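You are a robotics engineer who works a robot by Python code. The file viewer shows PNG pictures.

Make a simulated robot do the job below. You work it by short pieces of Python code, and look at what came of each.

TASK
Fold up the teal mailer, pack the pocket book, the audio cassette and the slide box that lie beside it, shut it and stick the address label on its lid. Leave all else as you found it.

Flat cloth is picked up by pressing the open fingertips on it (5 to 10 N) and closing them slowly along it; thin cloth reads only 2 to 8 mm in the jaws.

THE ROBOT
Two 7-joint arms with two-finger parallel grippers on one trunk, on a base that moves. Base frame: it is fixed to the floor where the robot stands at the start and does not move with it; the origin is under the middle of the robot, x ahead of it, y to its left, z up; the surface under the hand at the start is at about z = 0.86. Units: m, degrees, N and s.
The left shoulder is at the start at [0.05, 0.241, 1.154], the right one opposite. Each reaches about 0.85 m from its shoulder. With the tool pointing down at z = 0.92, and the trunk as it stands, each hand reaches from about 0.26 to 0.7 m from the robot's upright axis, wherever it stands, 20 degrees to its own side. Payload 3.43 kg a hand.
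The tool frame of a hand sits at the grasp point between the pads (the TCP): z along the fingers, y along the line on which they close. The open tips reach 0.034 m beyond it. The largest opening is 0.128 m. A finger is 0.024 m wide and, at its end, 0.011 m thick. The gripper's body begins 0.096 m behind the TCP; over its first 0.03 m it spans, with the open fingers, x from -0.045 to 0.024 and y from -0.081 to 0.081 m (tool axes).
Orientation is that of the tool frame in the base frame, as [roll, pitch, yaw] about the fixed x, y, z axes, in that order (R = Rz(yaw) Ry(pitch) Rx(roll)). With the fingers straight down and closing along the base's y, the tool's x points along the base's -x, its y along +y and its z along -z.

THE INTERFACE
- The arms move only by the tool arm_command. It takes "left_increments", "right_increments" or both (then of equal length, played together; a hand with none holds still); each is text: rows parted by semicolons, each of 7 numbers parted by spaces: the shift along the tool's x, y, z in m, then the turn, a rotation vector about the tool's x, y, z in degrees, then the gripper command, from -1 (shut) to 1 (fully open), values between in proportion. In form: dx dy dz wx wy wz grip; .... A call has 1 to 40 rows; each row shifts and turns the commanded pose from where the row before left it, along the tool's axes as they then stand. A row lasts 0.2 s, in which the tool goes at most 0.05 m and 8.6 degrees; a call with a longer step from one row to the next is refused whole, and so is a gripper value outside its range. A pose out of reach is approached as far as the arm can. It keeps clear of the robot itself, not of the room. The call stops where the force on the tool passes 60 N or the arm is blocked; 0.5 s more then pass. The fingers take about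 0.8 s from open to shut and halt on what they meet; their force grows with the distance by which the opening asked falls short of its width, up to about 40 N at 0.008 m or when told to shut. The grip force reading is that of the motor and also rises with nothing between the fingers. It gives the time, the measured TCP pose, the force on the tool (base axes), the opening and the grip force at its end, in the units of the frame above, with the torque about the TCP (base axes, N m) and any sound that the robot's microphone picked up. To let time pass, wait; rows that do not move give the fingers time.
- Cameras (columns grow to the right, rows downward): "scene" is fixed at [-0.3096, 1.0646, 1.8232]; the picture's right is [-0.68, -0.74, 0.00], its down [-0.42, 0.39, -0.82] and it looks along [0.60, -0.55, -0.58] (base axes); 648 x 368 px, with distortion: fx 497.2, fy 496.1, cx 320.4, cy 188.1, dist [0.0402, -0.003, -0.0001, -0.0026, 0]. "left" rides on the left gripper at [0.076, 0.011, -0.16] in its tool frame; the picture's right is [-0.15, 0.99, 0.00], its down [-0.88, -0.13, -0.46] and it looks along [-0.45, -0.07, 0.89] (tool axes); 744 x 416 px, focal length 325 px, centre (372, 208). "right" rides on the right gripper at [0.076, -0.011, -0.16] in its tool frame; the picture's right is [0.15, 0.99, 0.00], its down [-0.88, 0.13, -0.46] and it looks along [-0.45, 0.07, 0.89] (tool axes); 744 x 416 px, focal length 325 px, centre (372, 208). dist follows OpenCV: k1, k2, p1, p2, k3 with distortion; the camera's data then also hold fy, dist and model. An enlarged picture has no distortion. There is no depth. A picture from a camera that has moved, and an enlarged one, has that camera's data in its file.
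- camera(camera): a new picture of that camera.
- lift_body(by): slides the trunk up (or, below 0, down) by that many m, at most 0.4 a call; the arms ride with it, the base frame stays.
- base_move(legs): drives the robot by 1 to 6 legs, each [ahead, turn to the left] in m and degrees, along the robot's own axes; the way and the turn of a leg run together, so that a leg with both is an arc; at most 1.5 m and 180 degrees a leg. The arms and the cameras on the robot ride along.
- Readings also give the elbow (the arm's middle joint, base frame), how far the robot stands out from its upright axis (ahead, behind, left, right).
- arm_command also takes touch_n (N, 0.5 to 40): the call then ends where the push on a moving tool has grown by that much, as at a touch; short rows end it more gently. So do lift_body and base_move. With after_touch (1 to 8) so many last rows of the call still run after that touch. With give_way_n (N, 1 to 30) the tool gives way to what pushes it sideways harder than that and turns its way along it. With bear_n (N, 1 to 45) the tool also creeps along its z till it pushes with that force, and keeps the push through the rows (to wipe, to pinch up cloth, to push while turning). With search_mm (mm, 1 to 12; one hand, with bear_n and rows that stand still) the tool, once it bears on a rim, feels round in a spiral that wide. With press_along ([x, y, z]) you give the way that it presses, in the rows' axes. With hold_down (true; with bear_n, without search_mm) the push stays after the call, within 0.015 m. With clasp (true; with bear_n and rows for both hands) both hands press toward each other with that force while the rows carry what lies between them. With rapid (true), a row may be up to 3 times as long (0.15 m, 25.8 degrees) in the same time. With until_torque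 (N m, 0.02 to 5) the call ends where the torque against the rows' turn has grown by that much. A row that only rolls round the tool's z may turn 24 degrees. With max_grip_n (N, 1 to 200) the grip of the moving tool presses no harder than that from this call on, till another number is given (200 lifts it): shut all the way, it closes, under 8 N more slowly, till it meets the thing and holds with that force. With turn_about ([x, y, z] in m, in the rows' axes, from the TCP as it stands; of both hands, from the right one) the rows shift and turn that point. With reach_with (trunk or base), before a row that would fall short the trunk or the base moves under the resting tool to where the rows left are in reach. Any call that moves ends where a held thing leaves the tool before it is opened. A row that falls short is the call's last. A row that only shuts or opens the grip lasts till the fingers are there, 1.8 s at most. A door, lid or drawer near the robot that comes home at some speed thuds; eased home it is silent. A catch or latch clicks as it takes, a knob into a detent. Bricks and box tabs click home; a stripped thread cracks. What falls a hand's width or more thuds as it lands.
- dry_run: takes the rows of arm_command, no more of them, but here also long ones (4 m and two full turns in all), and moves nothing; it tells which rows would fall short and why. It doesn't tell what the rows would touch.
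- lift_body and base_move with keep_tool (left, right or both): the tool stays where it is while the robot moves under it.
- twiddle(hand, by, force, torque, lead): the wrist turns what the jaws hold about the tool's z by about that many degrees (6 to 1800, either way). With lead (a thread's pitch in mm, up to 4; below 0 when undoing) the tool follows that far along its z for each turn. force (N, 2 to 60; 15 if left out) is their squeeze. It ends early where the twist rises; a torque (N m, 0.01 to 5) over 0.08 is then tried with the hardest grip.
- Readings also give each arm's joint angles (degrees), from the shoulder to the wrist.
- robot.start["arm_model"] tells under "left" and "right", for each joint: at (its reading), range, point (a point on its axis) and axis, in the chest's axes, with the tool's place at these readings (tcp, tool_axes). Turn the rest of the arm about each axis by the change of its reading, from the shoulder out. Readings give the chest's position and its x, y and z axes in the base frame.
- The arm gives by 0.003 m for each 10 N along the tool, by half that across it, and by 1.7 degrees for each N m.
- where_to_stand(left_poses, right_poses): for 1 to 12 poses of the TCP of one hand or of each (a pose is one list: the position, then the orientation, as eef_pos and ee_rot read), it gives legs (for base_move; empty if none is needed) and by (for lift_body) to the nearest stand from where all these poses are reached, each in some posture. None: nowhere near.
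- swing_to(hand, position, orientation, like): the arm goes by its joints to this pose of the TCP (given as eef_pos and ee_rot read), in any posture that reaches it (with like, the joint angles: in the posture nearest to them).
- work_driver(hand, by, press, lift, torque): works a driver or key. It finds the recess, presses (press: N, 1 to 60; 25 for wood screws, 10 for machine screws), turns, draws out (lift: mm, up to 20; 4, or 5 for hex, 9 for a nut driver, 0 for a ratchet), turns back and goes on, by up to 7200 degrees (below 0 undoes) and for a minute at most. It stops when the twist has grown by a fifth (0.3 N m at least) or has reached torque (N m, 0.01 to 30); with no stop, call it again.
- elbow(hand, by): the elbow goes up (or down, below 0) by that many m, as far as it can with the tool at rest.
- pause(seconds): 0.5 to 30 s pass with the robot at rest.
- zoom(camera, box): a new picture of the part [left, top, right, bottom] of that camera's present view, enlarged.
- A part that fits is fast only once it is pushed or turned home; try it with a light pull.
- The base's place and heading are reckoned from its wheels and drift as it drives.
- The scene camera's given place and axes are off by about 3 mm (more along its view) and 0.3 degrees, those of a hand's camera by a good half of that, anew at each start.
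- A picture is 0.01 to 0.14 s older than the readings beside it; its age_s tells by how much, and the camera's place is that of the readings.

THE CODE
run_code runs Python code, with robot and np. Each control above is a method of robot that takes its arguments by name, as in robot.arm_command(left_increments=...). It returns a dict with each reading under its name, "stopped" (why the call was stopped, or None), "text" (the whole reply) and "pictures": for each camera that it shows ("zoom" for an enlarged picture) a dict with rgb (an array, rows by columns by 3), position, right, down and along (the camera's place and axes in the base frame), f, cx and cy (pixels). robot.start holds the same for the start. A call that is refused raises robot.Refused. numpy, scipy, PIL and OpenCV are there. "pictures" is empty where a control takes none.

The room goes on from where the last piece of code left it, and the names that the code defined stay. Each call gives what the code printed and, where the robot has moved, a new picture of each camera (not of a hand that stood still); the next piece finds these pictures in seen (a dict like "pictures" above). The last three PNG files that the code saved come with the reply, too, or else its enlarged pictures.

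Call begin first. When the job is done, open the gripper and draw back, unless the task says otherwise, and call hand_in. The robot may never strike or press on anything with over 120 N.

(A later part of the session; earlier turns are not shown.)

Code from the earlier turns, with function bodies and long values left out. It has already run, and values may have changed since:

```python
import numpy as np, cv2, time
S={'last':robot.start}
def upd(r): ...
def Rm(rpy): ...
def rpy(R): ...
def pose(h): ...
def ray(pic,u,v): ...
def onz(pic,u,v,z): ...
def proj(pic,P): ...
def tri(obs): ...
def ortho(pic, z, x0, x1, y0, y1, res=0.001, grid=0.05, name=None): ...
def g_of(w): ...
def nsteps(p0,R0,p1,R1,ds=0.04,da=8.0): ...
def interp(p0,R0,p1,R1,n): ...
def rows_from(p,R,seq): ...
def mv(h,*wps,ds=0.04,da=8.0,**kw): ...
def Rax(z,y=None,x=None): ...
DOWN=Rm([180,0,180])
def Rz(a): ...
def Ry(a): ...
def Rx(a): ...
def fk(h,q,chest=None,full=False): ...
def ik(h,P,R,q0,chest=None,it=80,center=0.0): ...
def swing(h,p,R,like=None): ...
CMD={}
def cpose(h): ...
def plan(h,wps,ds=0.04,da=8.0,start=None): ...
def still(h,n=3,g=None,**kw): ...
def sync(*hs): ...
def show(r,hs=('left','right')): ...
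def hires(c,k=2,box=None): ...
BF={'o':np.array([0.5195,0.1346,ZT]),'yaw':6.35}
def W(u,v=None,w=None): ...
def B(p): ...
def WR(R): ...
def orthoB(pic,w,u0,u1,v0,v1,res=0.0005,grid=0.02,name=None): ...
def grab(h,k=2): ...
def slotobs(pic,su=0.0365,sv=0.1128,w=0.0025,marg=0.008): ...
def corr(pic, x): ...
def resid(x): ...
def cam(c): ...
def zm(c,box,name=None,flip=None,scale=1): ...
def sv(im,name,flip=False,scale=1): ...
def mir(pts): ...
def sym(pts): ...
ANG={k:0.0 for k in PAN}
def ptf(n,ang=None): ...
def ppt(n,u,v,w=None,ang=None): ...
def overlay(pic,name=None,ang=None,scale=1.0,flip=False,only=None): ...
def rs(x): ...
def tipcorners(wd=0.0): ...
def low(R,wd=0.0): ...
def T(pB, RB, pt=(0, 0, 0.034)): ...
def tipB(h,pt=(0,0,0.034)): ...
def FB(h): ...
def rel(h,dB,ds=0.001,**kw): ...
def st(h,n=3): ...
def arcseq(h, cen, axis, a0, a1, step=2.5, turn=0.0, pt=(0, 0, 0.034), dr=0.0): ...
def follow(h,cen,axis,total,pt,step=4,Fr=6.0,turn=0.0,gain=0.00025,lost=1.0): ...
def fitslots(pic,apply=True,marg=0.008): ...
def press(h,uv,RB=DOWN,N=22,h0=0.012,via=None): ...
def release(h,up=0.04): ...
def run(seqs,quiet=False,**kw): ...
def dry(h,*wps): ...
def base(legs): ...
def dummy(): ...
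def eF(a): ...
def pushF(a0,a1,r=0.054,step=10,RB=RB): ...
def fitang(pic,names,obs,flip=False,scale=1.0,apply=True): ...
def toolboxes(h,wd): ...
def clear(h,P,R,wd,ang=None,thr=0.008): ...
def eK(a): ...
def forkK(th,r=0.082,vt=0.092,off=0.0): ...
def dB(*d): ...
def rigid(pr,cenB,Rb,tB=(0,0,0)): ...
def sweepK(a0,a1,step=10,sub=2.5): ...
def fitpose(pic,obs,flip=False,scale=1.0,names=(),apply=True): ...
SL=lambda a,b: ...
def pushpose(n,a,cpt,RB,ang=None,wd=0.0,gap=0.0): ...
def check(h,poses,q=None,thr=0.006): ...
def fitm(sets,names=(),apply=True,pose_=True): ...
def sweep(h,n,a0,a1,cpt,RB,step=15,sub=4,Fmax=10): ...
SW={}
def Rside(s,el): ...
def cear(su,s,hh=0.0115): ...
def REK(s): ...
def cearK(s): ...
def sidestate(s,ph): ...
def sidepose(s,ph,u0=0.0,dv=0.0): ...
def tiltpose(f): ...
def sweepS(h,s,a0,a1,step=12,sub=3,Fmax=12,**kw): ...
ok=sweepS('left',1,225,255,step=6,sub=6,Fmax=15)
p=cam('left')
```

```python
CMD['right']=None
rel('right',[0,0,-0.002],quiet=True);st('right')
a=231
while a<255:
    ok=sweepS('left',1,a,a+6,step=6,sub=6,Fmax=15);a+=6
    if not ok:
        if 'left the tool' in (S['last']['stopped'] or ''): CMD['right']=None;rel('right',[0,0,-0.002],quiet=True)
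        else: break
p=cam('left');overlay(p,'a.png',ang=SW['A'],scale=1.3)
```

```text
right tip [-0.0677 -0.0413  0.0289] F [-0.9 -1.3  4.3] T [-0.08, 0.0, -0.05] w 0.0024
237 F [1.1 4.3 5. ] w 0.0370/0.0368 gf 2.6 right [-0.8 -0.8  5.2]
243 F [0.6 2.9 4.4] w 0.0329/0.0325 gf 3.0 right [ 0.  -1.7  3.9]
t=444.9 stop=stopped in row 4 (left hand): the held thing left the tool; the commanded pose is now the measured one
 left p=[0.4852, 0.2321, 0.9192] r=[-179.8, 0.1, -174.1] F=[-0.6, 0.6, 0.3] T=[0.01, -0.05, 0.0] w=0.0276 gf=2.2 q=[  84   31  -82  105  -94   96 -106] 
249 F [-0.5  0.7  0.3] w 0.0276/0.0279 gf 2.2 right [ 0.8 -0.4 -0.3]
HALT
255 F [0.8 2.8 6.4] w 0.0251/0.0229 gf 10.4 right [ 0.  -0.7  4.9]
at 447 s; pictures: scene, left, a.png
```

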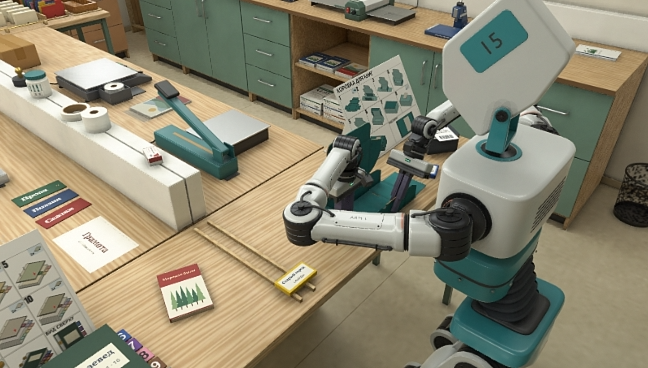

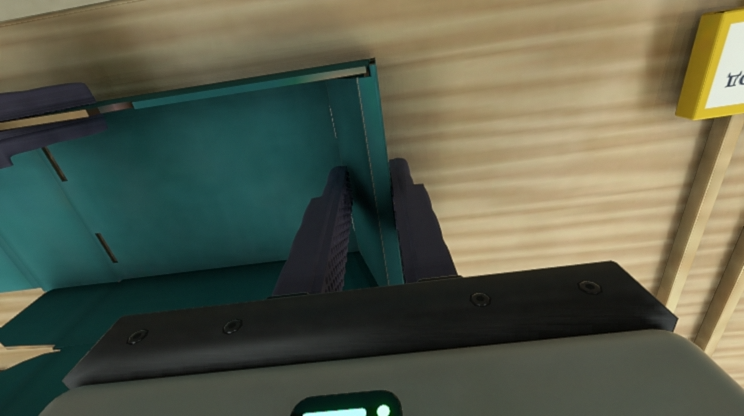

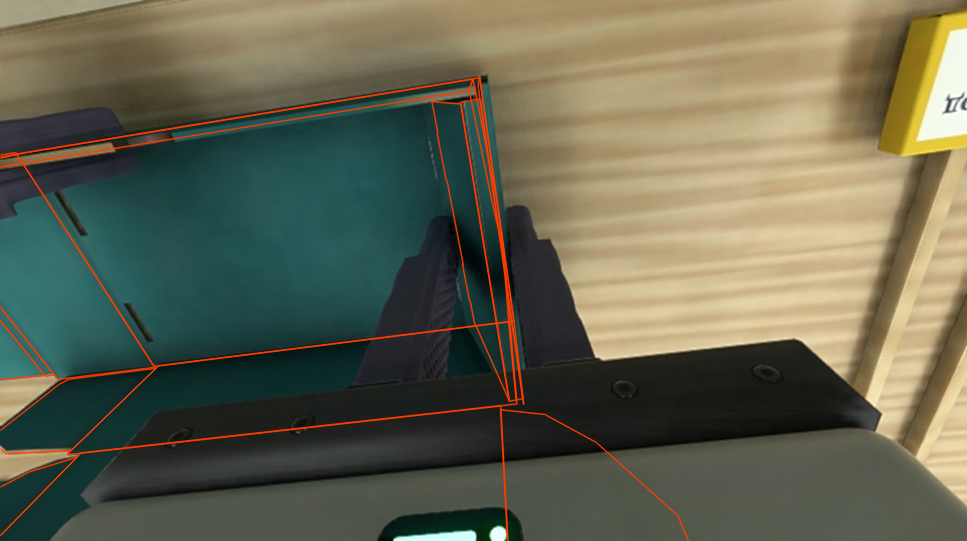

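```python
def squeeze(h,s,wds,wtip):
    o='right' if h=='left' else 'left'
    for wd in wds:
        wa=max(0.0095,min(S['last'][h+'_gripper_width']-0.003,wd+0.004))
        P,R=T((0,s*(0.1205-wa/2),wtip),DOWN)
        rr=run({h:[(P,R,g_of(wd))]*5},quiet=True)
        print('%.4f'%wd,'F',FB(h).round(1),'w %.4f gf %.1f'%(rr[h+'_gripper_width'],rr[h+'_finger_force']),'tip',tipB(h),o,FB(o).round(1))
        if rr['stopped']: CMD[o]=None
print(tipB('left'))
squeeze('left',1,[0.017,0.012,0.007,0.0],0.0245)
p=hires('left',2);A=sidestate(1,270);overlay(p,'a.png',ang=A,scale=0.8)
```

```text
[0.0004 0.1098 0.0236]
0.0170 F [1.3 7.2 2.2] w 0.0218 gf 25.9 tip [-0.0008  0.1103  0.0251] right [-0.9 -3.1  5. ]
0.0120 F [1.3 2.6 2.1] w 0.0199 gf 32.9 tip [-0.0005  0.1099  0.0249] right [-1.3 -2.1  4.5]
0.0070 F [0.4 2.8 5.8] w 0.0163 gf 29.6 tip [-0.0004  0.1134  0.0251] right [-0.2 -2.5  4.9]
0.0000 F [ 1.8 -0.3  3.6] w 0.0149 gf 24.9 tip [-0.0006  0.1133  0.026 ] right [-0.4 -2.3  4. ]
at 451 s; pictures: scene, left, a.png
```

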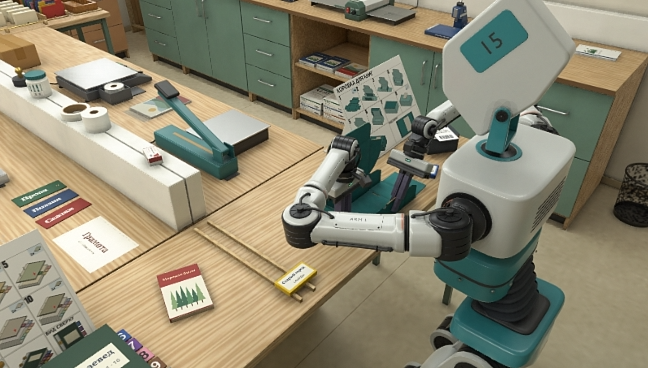

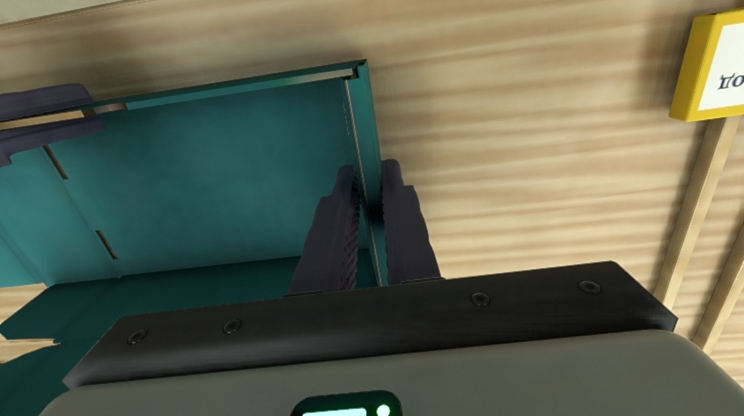

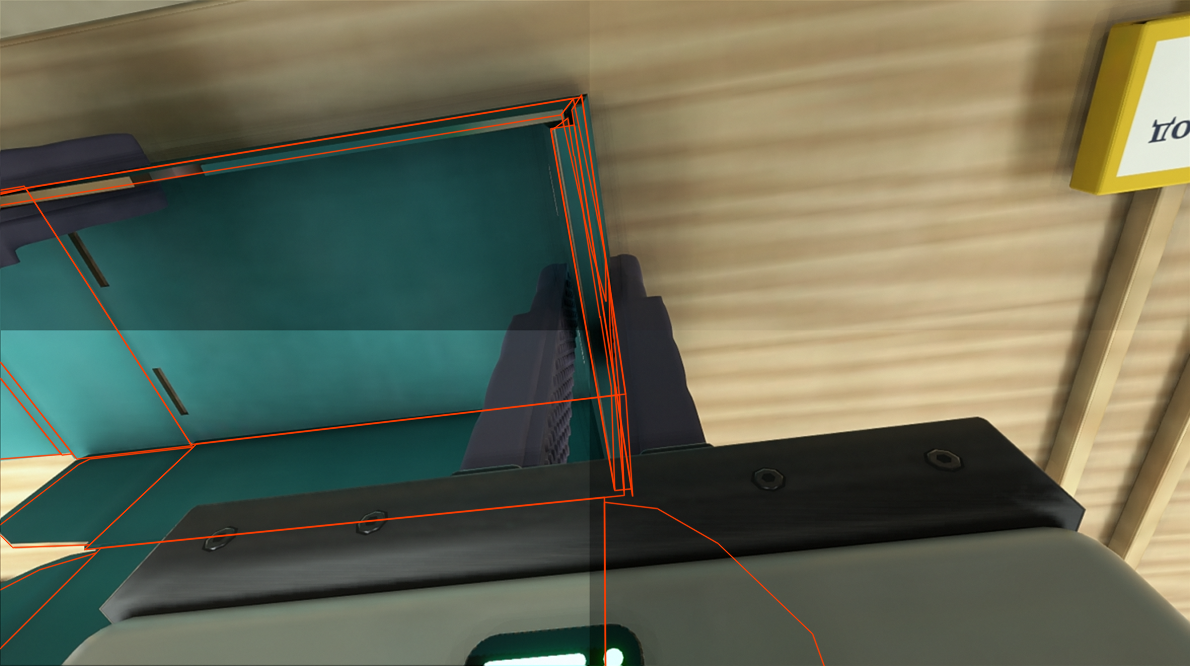

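```python
for wt in (0.0245,0.026,0.0275,0.0275):
    squeeze('left',1,[0.0],wt)
p=zm('left',[280,50,440,200],'a.png')
```

```text
0.0000 F [ 0.8 -0.3  4. ] w 0.0148 gf 24.4 tip [-0.0006  0.1134  0.026 ] right [-0.9 -1.6  5.4]
0.0000 F [1.5 5.  3.3] w 0.0085 gf 38.4 tip [0.0012 0.1168 0.0266] right [-1.5 -2.8  5.7]
0.0000 F [1.8 2.8 0.7] w 0.0084 gf 37.2 tip [0.0011 0.1167 0.0266] right [ 1.  -2.4  5.3]
0.0000 F [2.2 2.6 1.9] w 0.0084 gf 37.9 tip [0.0011 0.1169 0.0266] right [-1.4 -2.9  4.7]
at 455 s; pictures: scene, left, a.png
```

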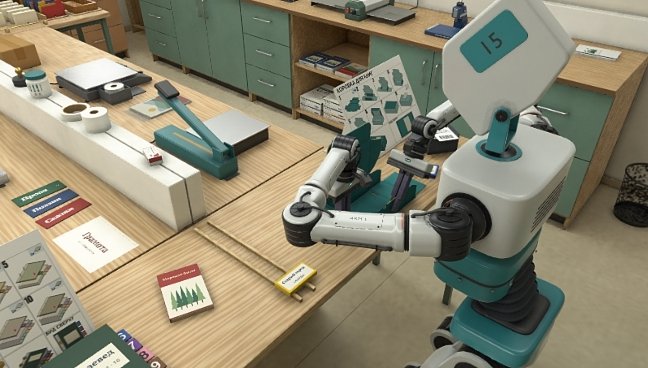

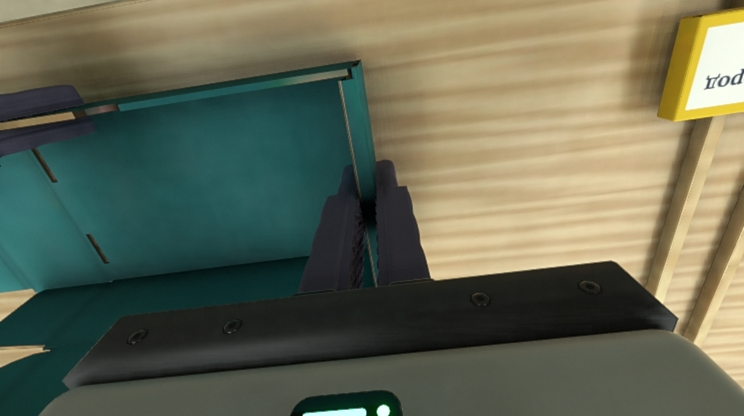

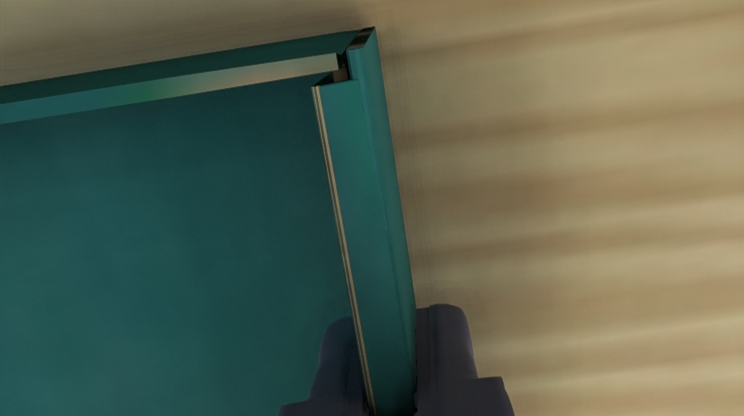

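```python
print(S['last']['text'])
P,R=T((0,0.1158,0.0235),DOWN)
r=run({'left':[(P,R,-1)]*4},quiet=True);print(FB('left'),r['left_gripper_width'])
for wd in (0.008,0.0115,0.016,0.024):
    r=run({'left':[(P,R,g_of(wd))]*4},quiet=True);print(wd,FB('left').round(1),r['left_gripper_width'],r['left_finger_force'])
p=zm('left',[280,50,440,200],'a.png')
```

```text
time: 455.4
left_eef_pos: [0.4845, 0.24, 0.9206]
left_ee_rot: [179.5, 0.3, -174.0]
left_force: [1.9, 2.8, 1.9]
left_mean force: [1.54, 3.14, 1.27]
left_torque: [-0.01, -0.15, -0.01]
left_gripper_width: 0.0084
left_finger_force: 37.9
left_joint angles: [83.9, 32.1, -82.0, 105.8, -94.0, 96.3, -106.9]
left_elbow: [0.3487, 0.5054, 1.1266]
right_eef_pos: [0.4337, 0.0585, 0.9172]
right_ee_rot: [179.8, -29.9, 96.1]
right_force: [-1.1, -3.0, 4.7]
right_mean force: [-0.73, -3.04, 5.25]
right_torque: [-0.03, -0.02, -0.03]
right_gripper_width: 0.0024
right_finger_force: 39.7
right_joint angles: [105.4, 47.5, -113.7, 125.2, -78.4, 45.4, -19.9]
right_elbow: [0.3815, -0.3403, 1.2043]
left joints allow a turn about the tool's z of: [60.0, -280.0]
trunk travel left (down, up): [-0.323, 0.078]
robot x, y, heading: [0.0684, 0.0864, 5.9]
stands out: [0.473, 0.28, 0.449, 0.525]
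chest position: [0.0682, 0.086, 1.1532]
chest axes: [[0.9946, 0.1037, 0.0003], [-0.1037, 0.9946, 0.0], [-0.0003, 0.0, 1.0]]
[3.4693 4.2573 7.6   ] 0.0084
0.008 [3.1 4.1 7.1] 0.0084 37.6
0.0115 [ 0.4  2.9 -0.3] 0.0118 1.4
0.016 [ 0.1 -0.5  0. ] 0.0158 0.3
0.024 [-1.1  0.9  1.1] 0.024 0.1
at 461 s; pictures: scene, left, a.png
```

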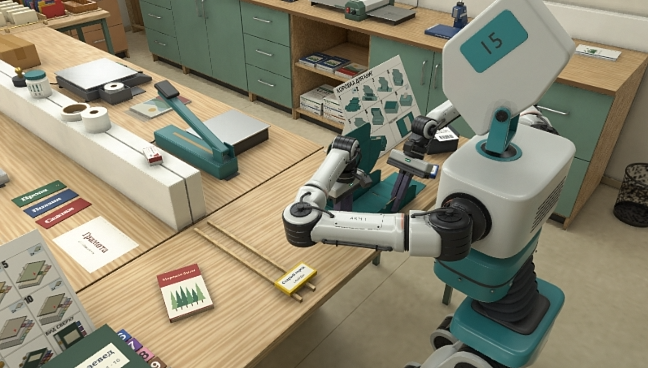

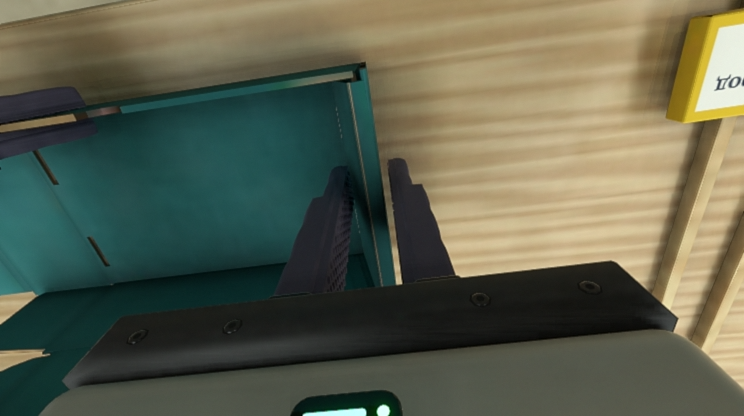

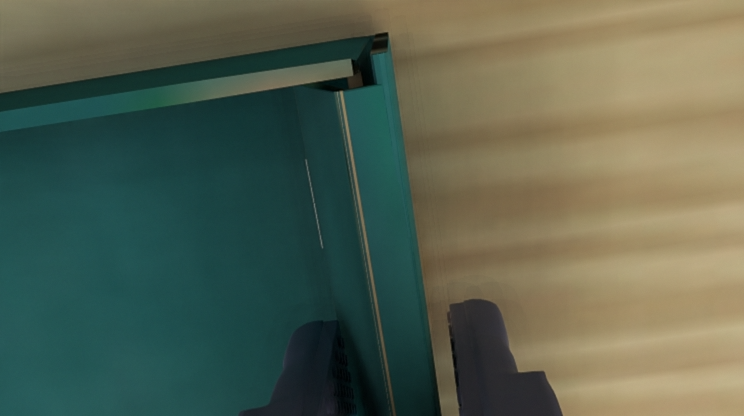

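```python
def drawpts(im,pic,pts,scale=1.0,col=(255,255,0),closed=True):
    uv=proj(pic,np.array([W(q) for q in pts]))*scale-0.5
    cv2.polylines(im,[np.round(uv*16).astype(np.int32)],closed,col,1,cv2.LINE_AA,4)
def slotpoly(a,b): return [(a*0.0218,b*0.1098,0.003),(a*0.0508,b*0.1098,0.003),(a*0.0508,b*0.1143,0.003),(a*0.0218,b*0.1143,0.003)]
def withslots(pic,name,scale=1.0,gain=1.0):
    im=cv2.resize(np.clip(pic['rgb'].astype(float)*gain,0,255).astype(np.uint8),None,fx=scale,fy=scale,interpolation=cv2.INTER_CUBIC)
    for a in (-1,1):
        for b in (-1,1): drawpts(im,pic,slotpoly(a,b),scale)
    sv(im,name)
mv('left',(*T((0,0.108,0.0235),DOWN),g_of(0.05)),quiet=True)
mv('left',T((0,0.108,0.09),DOWN),T((0.0,0.085,0.10),Rx(0)@DOWN,(0,0,0.034)),ds=0.02,quiet=True);still('left',4,g=1.0,quiet=True);sync('left')
p=hires('left',2);fitslots(p,False)
withslots(p,'a.png',0.8,1.3)
uv=proj(cam('left'),W(0,0.11,0.003))[0]
z=zm('left',[uv[0]-80,max(0,uv[1]-70),uv[0]+80,uv[1]+70]);withslots(z,'b.png',1.5,1.5)
```

```text
left sync diff mm [-0.0773 -0.1207 -0.5   ] deg [ 0.0889  0.11   -0.0654]
{(1, -1): [36.0, -108.0]}
too few
at 466 s; pictures: scene, left, a.png, b.png
```

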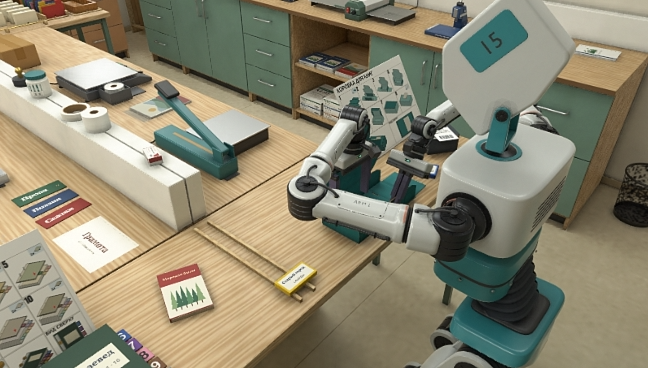

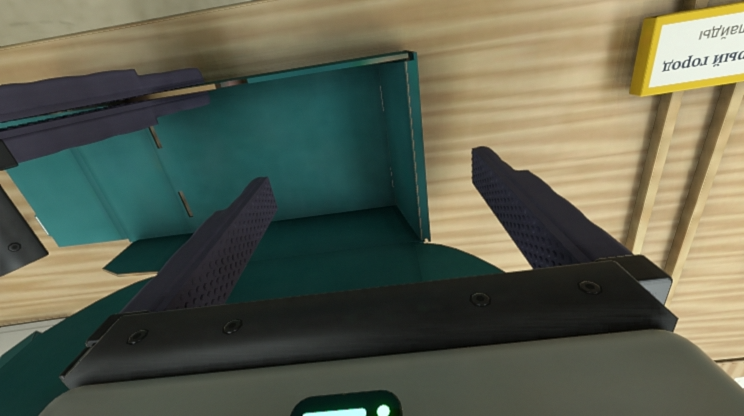

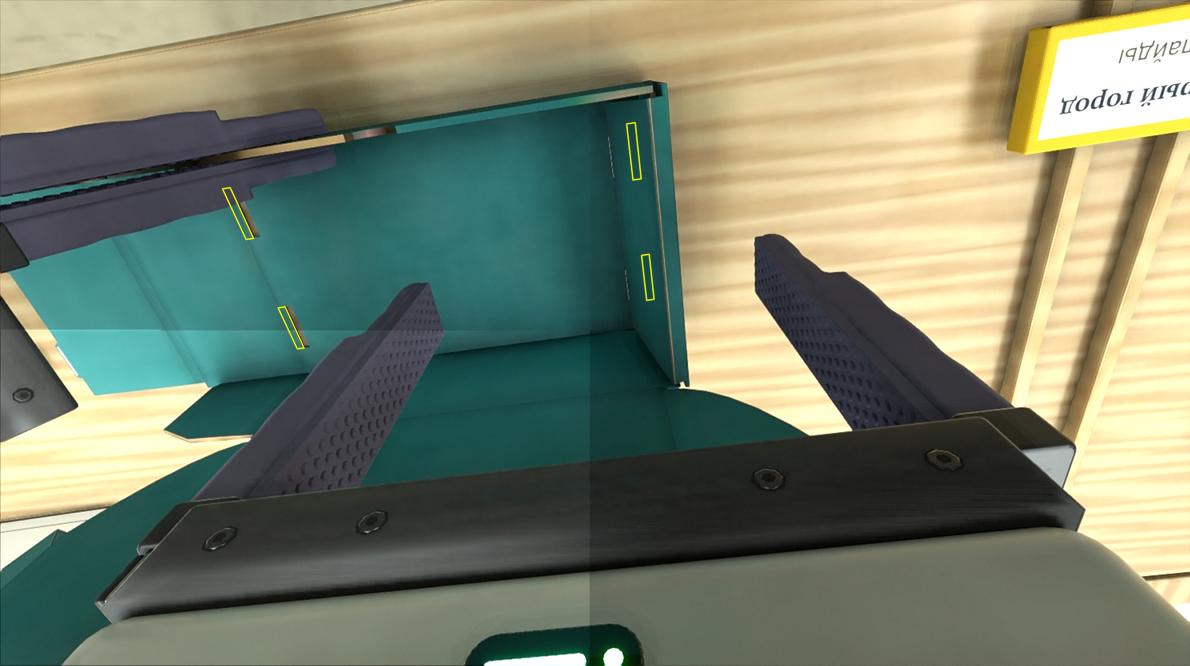

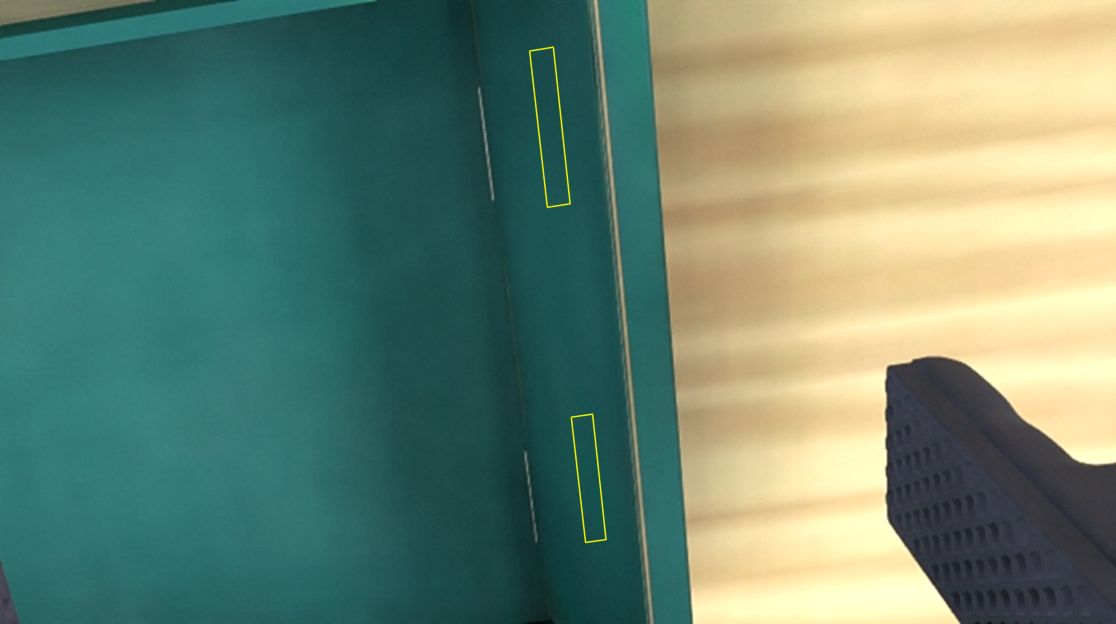

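```python
BF['o']=W(0,0.002,0)
mv('left',(*T((0,0.110,0.09),DOWN),g_of(0.05)),T((0,0.110,0.026),DOWN),ds=0.015,quiet=True);sync('left')
squeeze('left',1,[0.024,0.017,0.010,0.0],0.026)
squeeze('left',1,[0.0],0.0275)
squeeze('left',1,[0.0],0.029)
```

```text
left sync diff mm [-1.4244 -0.0695 -0.3   ] deg [-0.0886 -0.1102  0.2346]
0.0240 F [ 1.   2.8 -0.1] w 0.0244 gf 1.3 tip [0.0013 0.1079 0.0257] right [-0. -1.  5.]
0.0170 F [-0.2  3.7  0. ] w 0.0169 gf 1.7 tip [0.0017 0.1112 0.0266] right [-0.5 -2.7  4.5]
0.0100 F [1.3 3.5 1.5] w 0.0098 gf 8.1 tip [0.0001 0.115  0.0264] right [-0.8 -1.6  6.1]
0.0000 F [-0.   0.7  2.7] w 0.0086 gf 35.5 tip [0.001  0.1142 0.027 ] right [-0.9 -2.4  5.6]
0.0000 F [ 0.2  0.7 -1.8] w 0.0086 gf 34.7 tip [0.0006 0.1145 0.0275] right [-0.8 -1.9  5.9]
0.0000 F [ 0.5  1.  -2.2] w 0.0086 gf 35.2 tip [0.0007 0.1163 0.0275] right [ 0.3 -2.3  5.7]
at 475 s; pictures: scene, left
```

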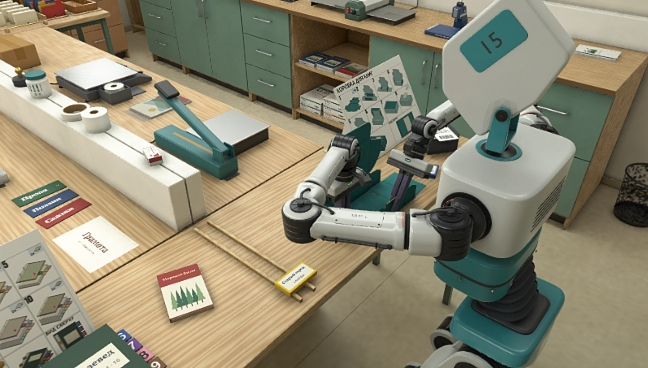

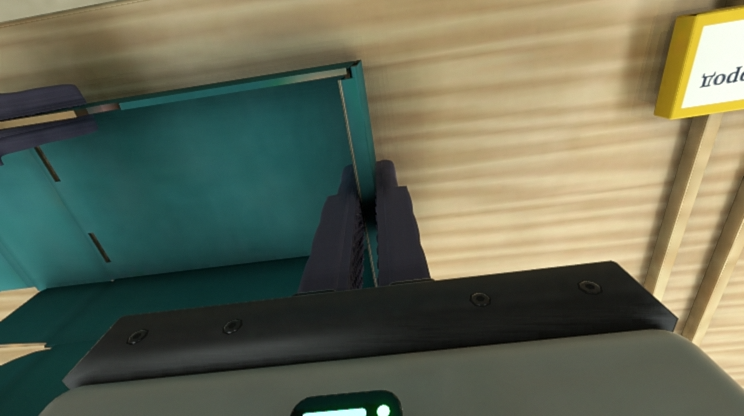

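```python
squeeze('left',1,[0.0],0.0265)
still('right',5,g=g_of(0.035),max_grip_n=200,quiet=True)
P,R=cpose('right');mv('right',(P-R[:,2]*0.08,R),ds=0.02,quiet=True)
RW=Rax([0,0.95,-0.3],y=[1,0,0]);print(RW)
dry('right',T((-0.06,-0.12,0.14),Rx(30)@Rz(-90)@DOWN),T((-0.03,-0.09,0.09),RW))
mv('right',(*T((-0.07,-0.12,0.14),Rx(40)@Rz(-90)@DOWN),1.0),T((-0.035,-0.07,0.09),RW),quiet=True);sync('right')
c=cam('right');uv=proj(c,W(0,0.11,0.035))[0];print(uv)
z=zm('right',[uv[0]-85,max(0,uv[1]-50),uv[0]+85,uv[1]+50]);withslots(z,'a.png',1.7,1.2)
```

```text
0.0000 F [ 0.4  3.3 -1. ] w 0.0086 gf 35.4 tip [0.0011 0.1161 0.027 ] right [-0.2 -1.2  5.6]
[[-0.      1.      0.    ]
 [ 0.3011  0.      0.9536]
 [ 0.9536  0.     -0.3011]]
every row is in reach
right sync diff mm [-1.0653  0.4613 -0.6385] deg [-0.1669 -0.079   0.044 ]
[405.1649 116.629 ]
at 482 s; pictures: scene, right, a.png
```

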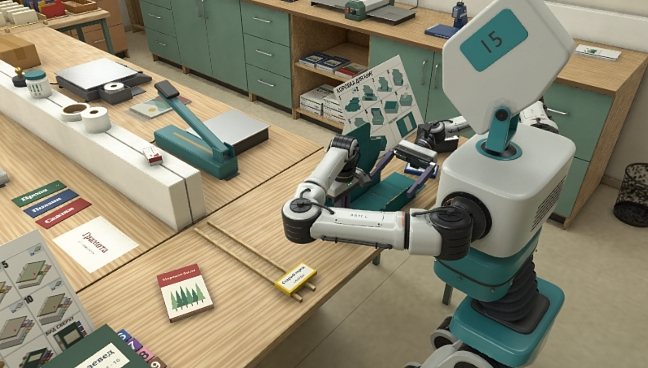

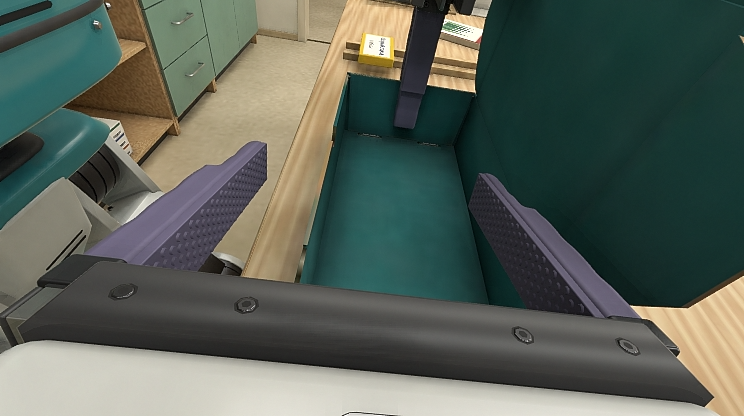

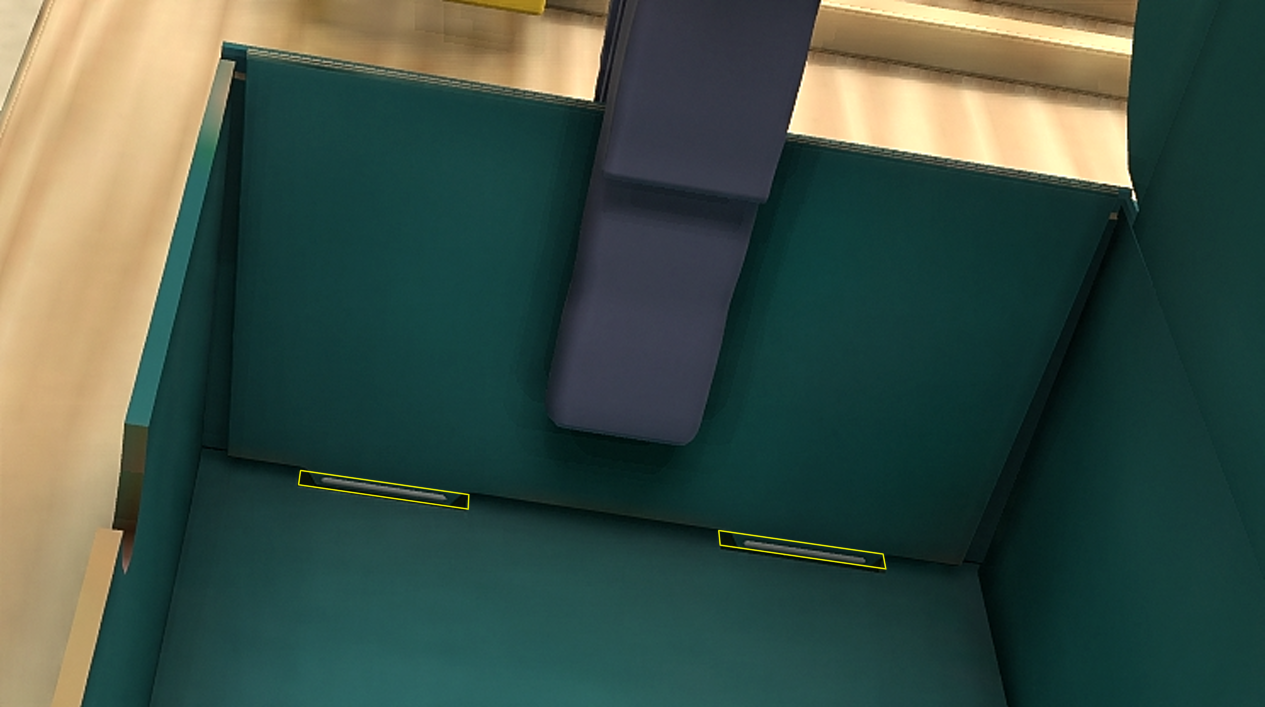

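```python
RP=Rax([0,np.cos(np.radians(35)),-np.sin(np.radians(35))],y=[1,0,0])
PTP=(-0.012,0,0.028)
still('left',4,g=-1,max_grip_n=6,quiet=True);st('left')
still('right',5,g=-1,quiet=True)
dry('right',T((-0.04,0.05,0.11),RP,PTP),T((-0.04,0.1115,0.085),RP,PTP),T((-0.04,0.1115,0.07),RP,PTP))
mv('right',T((-0.04,0.05,0.11),RP,PTP),T((-0.04,0.1115,0.085),RP,PTP),ds=0.02,quiet=True);sync('right')
r=rel('right',[0,0,-0.018],ds=0.001,touch_n=3,quiet=True);st('right');print(tipB('right',PTP))
CMD['right']=pose('right')
for i in range(6):
    r=rel('right',[0,0,-0.0015],quiet=True);r=still('right',quiet=True);print(tipB('right',PTP),FB('right').round(1),'left',FB('left').round(1),r['left_gripper_width'],r['left_finger_force'])
    if FB('right')[2]>28: break
c=cam('right');uv=proj(c,W(0,0.11,0.035))[0];print(uv)
z=zm('right',[max(0,uv[0]-130),max(0,uv[1]-75),uv[0]+130,uv[1]+75]);withslots(z,'a.png',1.7,1.2)
```

```text
left tip [0.0022 0.1148 0.0251] F [0.2 0.7 0.3] T [0.02, 0.1, -0.01] w 0.009
every row is in reach
right sync diff mm [ 0.314   0.6288 -1.29  ] deg [0.0756 0.2383 0.1625]
  (touch)
right tip [-0.0405  0.1211  0.0825] F [0.  0.1 0. ] T [0.02, -0.01, -0.01] w 0.0
[-0.0405  0.1094  0.0761]
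[-0.0404  0.1096  0.0758] [0.1 0.3 2.4] left [ 0.1 -0.6  0.3] 0.0091 9.0
[-0.0391  0.111   0.075 ] [1.1 1.4 5.1] left [ 0.8  0.  -1.1] 0.0091 9.1
[-0.0382  0.1123  0.0743] [-0.7  4.6  6.3] left [ 0.2 -2.7 -1.1] 0.0091 9.0
[-0.0375  0.1127  0.0747] [-0.1  3.5  8.3] left [ 1.  -2.9 -0.1] 0.0091 8.6
[-0.0374  0.1129  0.0745] [-0.6  5.2 10.5] left [ 0.8 -2.8  0.1] 0.0091 9.3
[-0.0374  0.1128  0.0744] [-0.7  5.6 10.5] left [ 0.6 -2.7 -0.5] 0.0091 8.5
[416.5539 236.3406]
at 501 s; pictures: scene, right, a.png
```

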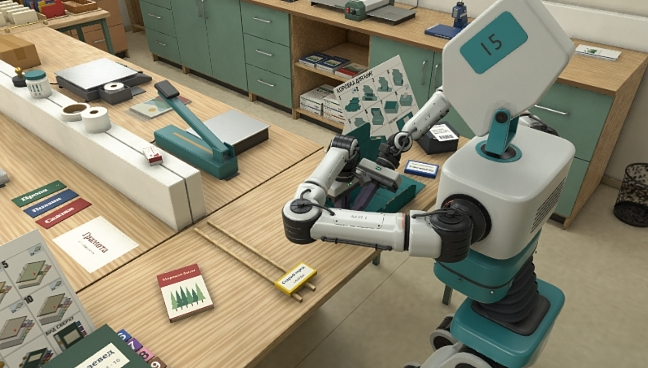

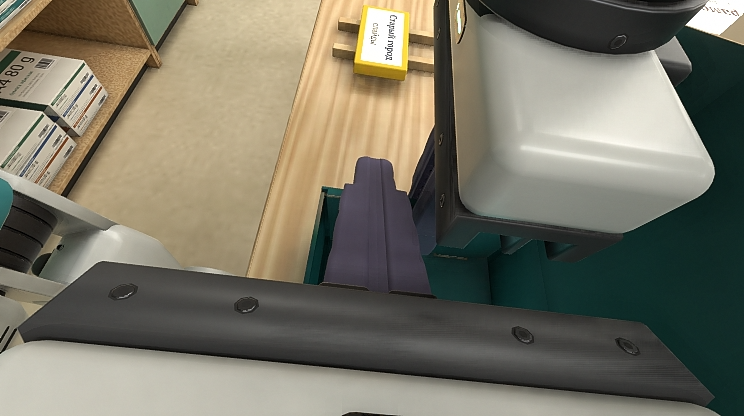

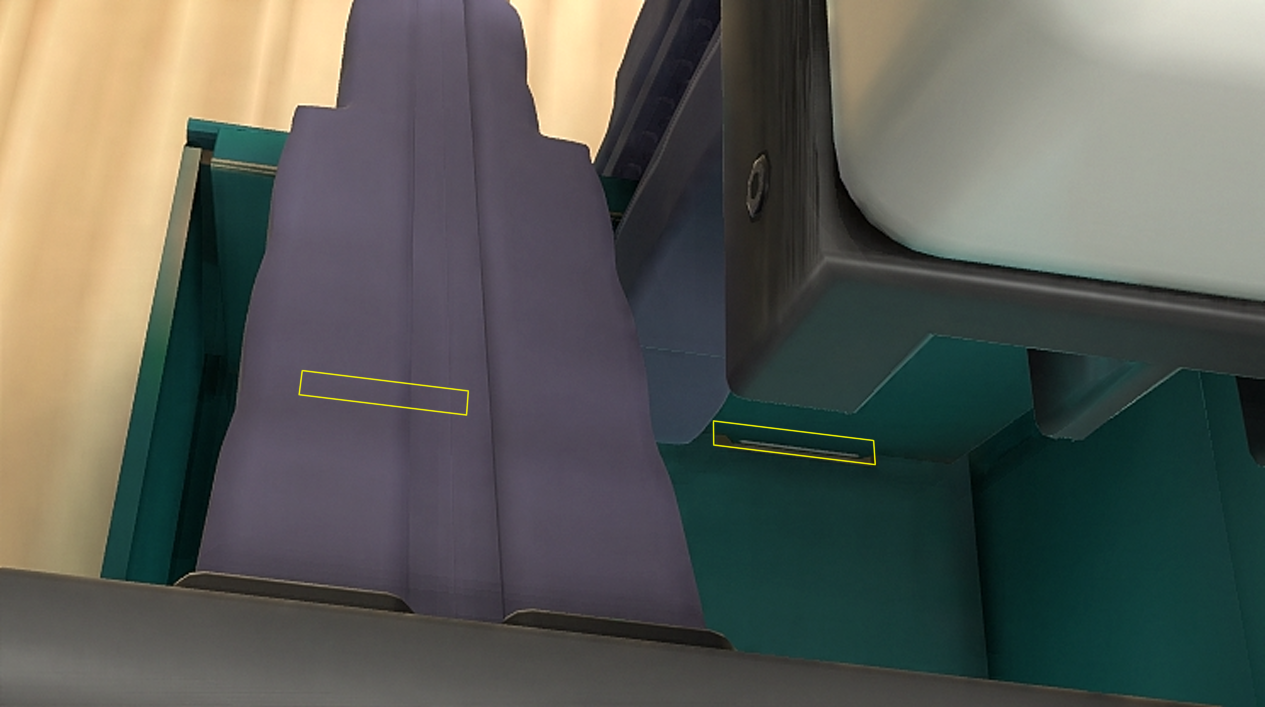

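```python
for i in range(7):
    F=FB('right')
    r=rel('right',[0,-0.0012 if F[1]>3 else 0,-0.0022],quiet=True);r=still('right',quiet=True);print(tipB('right',PTP),FB('right').round(1),'left',FB('left').round(1),r['left_gripper_width'],r['left_finger_force'])
    if FB('right')[2]>25: break
c=cam('right');uv=proj(c,W(0.036,0.11,0.003))[0]
z=zm('right',[max(0,uv[0]-62),max(0,uv[1]-35),uv[0]+62,uv[1]+35]);sv(np.clip(z['rgb']*1.8,0,255).astype(np.uint8),'a.png')
```

```text
[-0.0376  0.1136  0.0744] [-0.2  5.7 15.1] left [ 1.2 -2.5 -0.7] 0.0091 8.6
[-0.0375  0.1136  0.0745] [-0.6  8.7 18.7] left [ 2.2 -3.5 -1. ] 0.0091 8.2
[-0.0376  0.1136  0.0743] [-0.6  7.2 21.9] left [ 2.8 -3.6 -2. ] 0.0091 8.7
[-0.0386  0.1135  0.0734] [-1.2  9.6 25.7] left [ 2.4 -2.9 -1.3] 0.0091 8.8
at 507 s; pictures: scene, a.png
```

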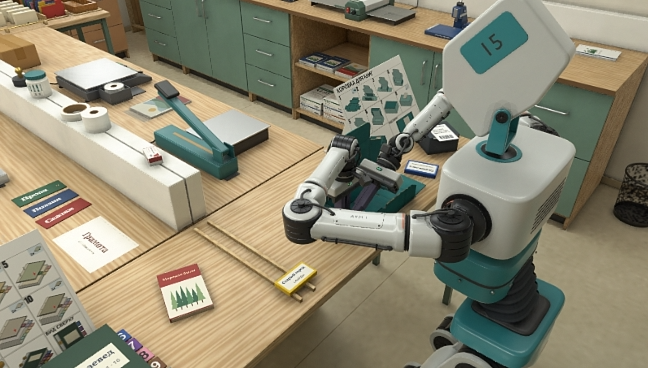

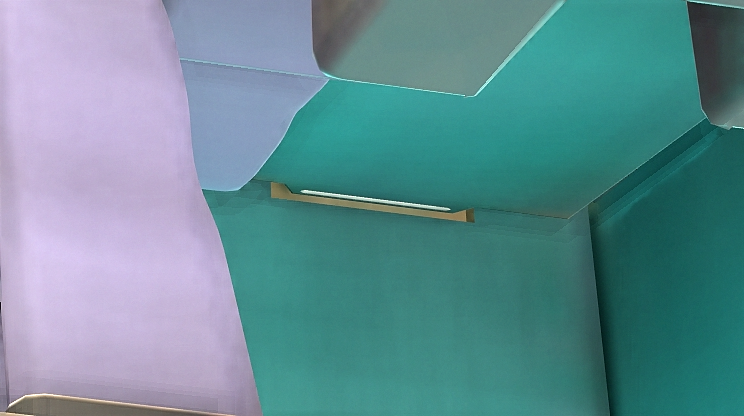

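```python
PTC=(-0.012,0,0.034)
release('right',0.012)
mv('right',T((-0.04,0.111,0.081),RP,PTC),ds=0.005,quiet=True);sync('right')
mv('right',T((-0.04,0.111,0.079),RP,PTC),ds=0.005,quiet=True);still('right',quiet=True);print(tipB('right',PTC),'left',tipB('left'))
for i in range(14):
    F=FB('right');dv=float(np.clip((0.1112-tipB('right',PTC)[1])*0.6,-0.0008,0.0008))
    r=rel('right',[0,dv,-0.0015],quiet=True);r=still('right',quiet=True);print(tipB('right',PTC),FB('right').round(1),'left',FB('left').round(1),r['left_gripper_width'],r['left_finger_force'])
    if FB('right')[2]>24 or tipB('right',PTC)[2]<0.066: break
c=cam('right');uv=proj(c,W(0.036,0.11,0.003))[0]
z=zm('right',[max(0,uv[0]-62),max(0,uv[1]-35),uv[0]+62,uv[1]+35]);sv(np.clip(z['rgb']*1.8,0,255).astype(np.uint8),'a.png')
```

```text
right sync diff mm [-0.0582  0.2134 -0.9314] deg [ 0.1989  0.0208 -0.1653]
[-0.0403  0.1108  0.0802] left [0.0026 0.1151 0.0264]
[-0.0402  0.109   0.0791] [-0.2  0.4 -0.3] left [0.  0.1 0.7] 0.0091 7.8
[-0.0404  0.1118  0.076 ] [0.4 0.2 0.2] left [ 0.1 -0.2  0.1] 0.0091 8.2
[-0.0387  0.1116  0.0756] [0.1 0.4 0.1] left [ 0.2 -0.  -1. ] 0.0091 8.1
[-0.0394  0.1107  0.0745] [ 0.4 -0.3  0.8] left [-0.5  0.4  0.2] 0.0091 7.6
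[-0.0392  0.1107  0.0733] [ 0.5 -1.1  0.4] left [ 0.3 -0.6  0.7] 0.0091 7.7
[-0.0392  0.111   0.0732] [ 0.7 -1.7  3. ] left [-1.1  1.6  0.2] 0.0091 7.8
[-0.0392  0.1118  0.0725] [ 0.7 -2.3  6.6] left [ 0.8  2.2 -0.2] 0.0091 7.5
[-0.0392  0.1118  0.0723] [ 0.9 -3.3  8.2] left [ 0.8  1.3 -1. ] 0.0091 7.9
[-0.0383  0.1112  0.072 ] [ 0.3 -2.5 11.8] left [0.4 1.5 0.2] 0.0092 8.2
  >> heard: click, click
[-0.0394  0.1111  0.0716] [-1.5 -2.7 12.1] left [1.9 1.7 0.3] 0.0092 8.3
[-0.0396  0.1112  0.0716] [-2.  -2.7 16. ] left [ 2.9  0.7 -0.7] 0.0092 8.4
[-0.0395  0.1112  0.0715] [-1.4 -3.  17.4] left [ 2.3  1.9 -2.1] 0.0092 8.5
[-0.0396  0.1112  0.0714] [-2.9 -3.3 20.9] left [ 2.9  0.8 -1.4] 0.0092 8.8
[-0.0393  0.1112  0.0713] [-3.5 -4.3 22.5] left [ 3.5  1.2 -2. ] 0.0092 8.8
at 529 s; pictures: scene, right, a.png
```

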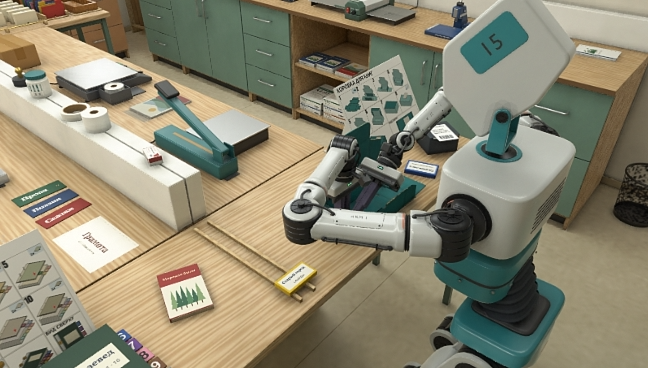

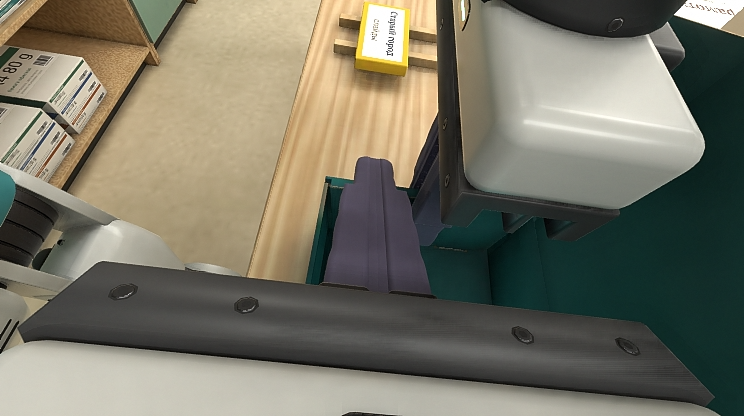

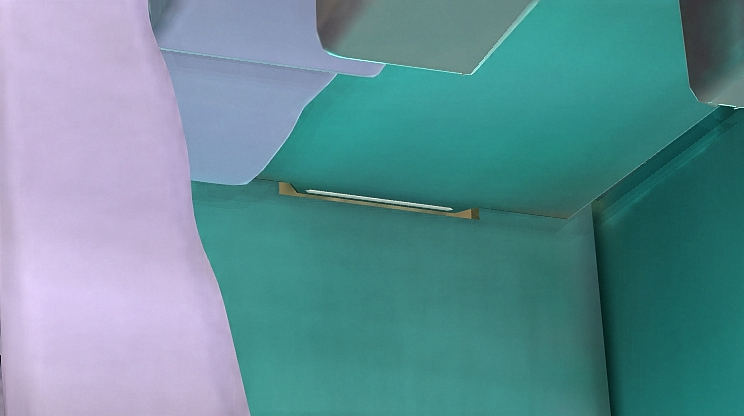

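```python
r=upd(robot.pause(seconds=10));print(FB('right'))
release('right',0.02)
mv('right',T((-0.04,0.03,0.11),RP,PTC),(*T((-0.035,-0.07,0.09),RW),1.0),quiet=True)
still('left',5,g=g_of(0.03),quiet=True);st('left')
r=upd(robot.pause(seconds=3));print([l for l in r['text'].split('\n') if 'heard' in l])
c=cam('right');uv=proj(c,W(0,0.11,0.035))[0]
z=zm('right',[uv[0]-85,max(0,uv[1]-50),uv[0]+85,uv[1]+50]);withslots(z,'a.png',1.7,1.2)
p=zm('left',[280,50,440,200],'b.png')
```

```text
[-2.7986 -3.6246 22.1   ]
left tip [0.0027 0.1151 0.0264] F [ 0.3 -0.1  0.9] T [0.0, -0.01, 0.02] w 0.0305
[]
at 548 s; pictures: scene, right, left, a.png, b.png
```

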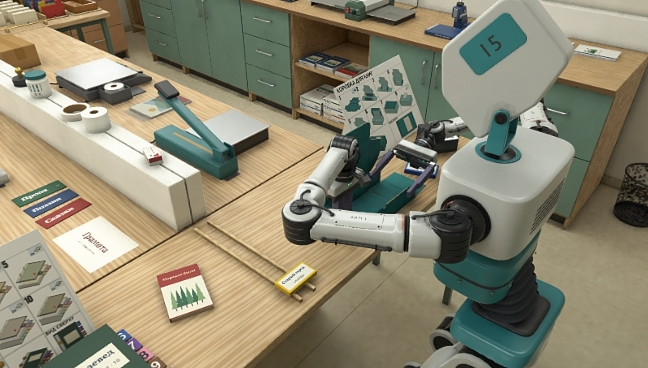

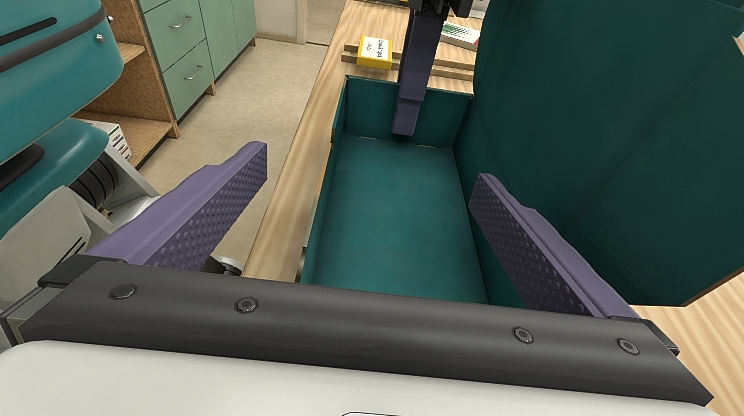

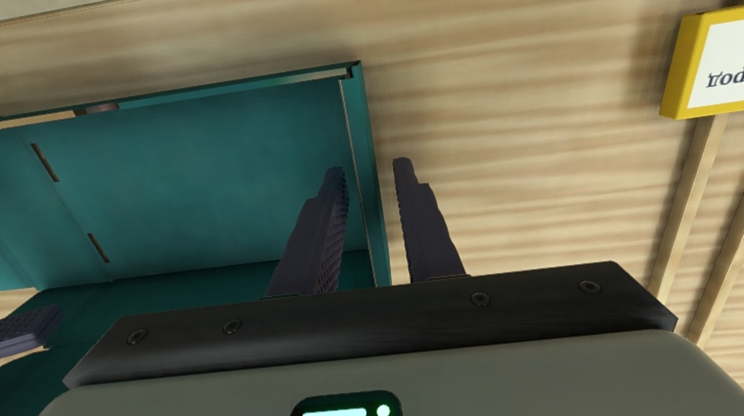

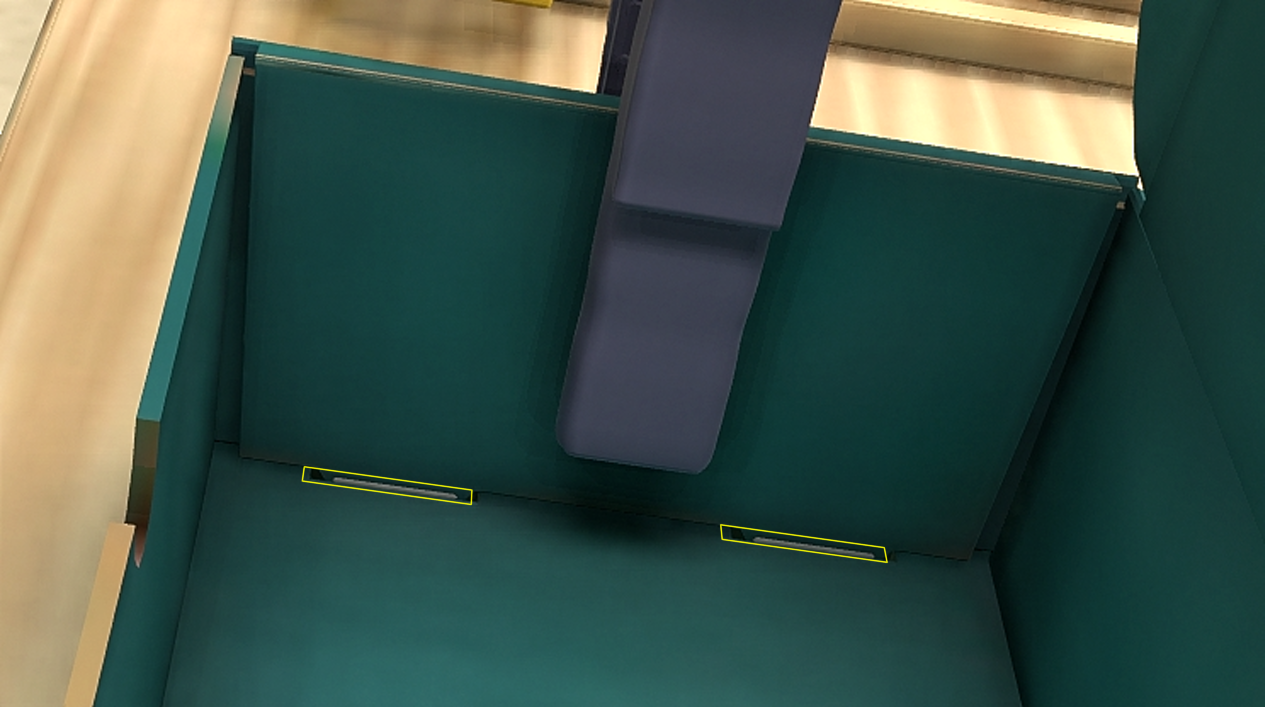

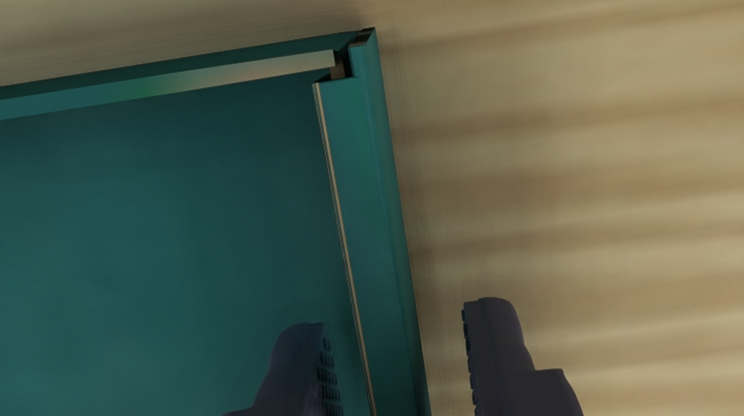

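```python
ANG.update(SL=89,pL=88,IL=93,eFL=90,eKL=90,F=89,K=90)
mv('left',T((0.002,0.115,0.10),DOWN),ds=0.02,quiet=True)
mv('right',T((-0.035,-0.17,0.13),RW),quiet=True);sync('right')
RGL=Rx(-30)@Rz(90)@DOWN
mv('left',(*T((-0.045,0.10,0.12),DOWN),g_of(0.04)),T((-0.06,0.09,0.12),Rz(45)@DOWN),T((-0.07,0.075,0.095),RGL),quiet=True);sync('left')
pl=hires('left',2);withslots(pl,'a.png',0.7);overlay(pl,'b.png',scale=0.7)
pr=hires('right',2);overlay(pr,'c.png',scale=0.7)
```

```text
right sync diff mm [ 0.5685  0.2015 -1.5385] deg [0.104  0.2216 0.0024]
left sync diff mm [ 0.4819 -0.1739  1.3551] deg [-0.0182  0.1722 -0.1653]
at 556 s; pictures: scene, right, left, a.png, b.png, c.png
```

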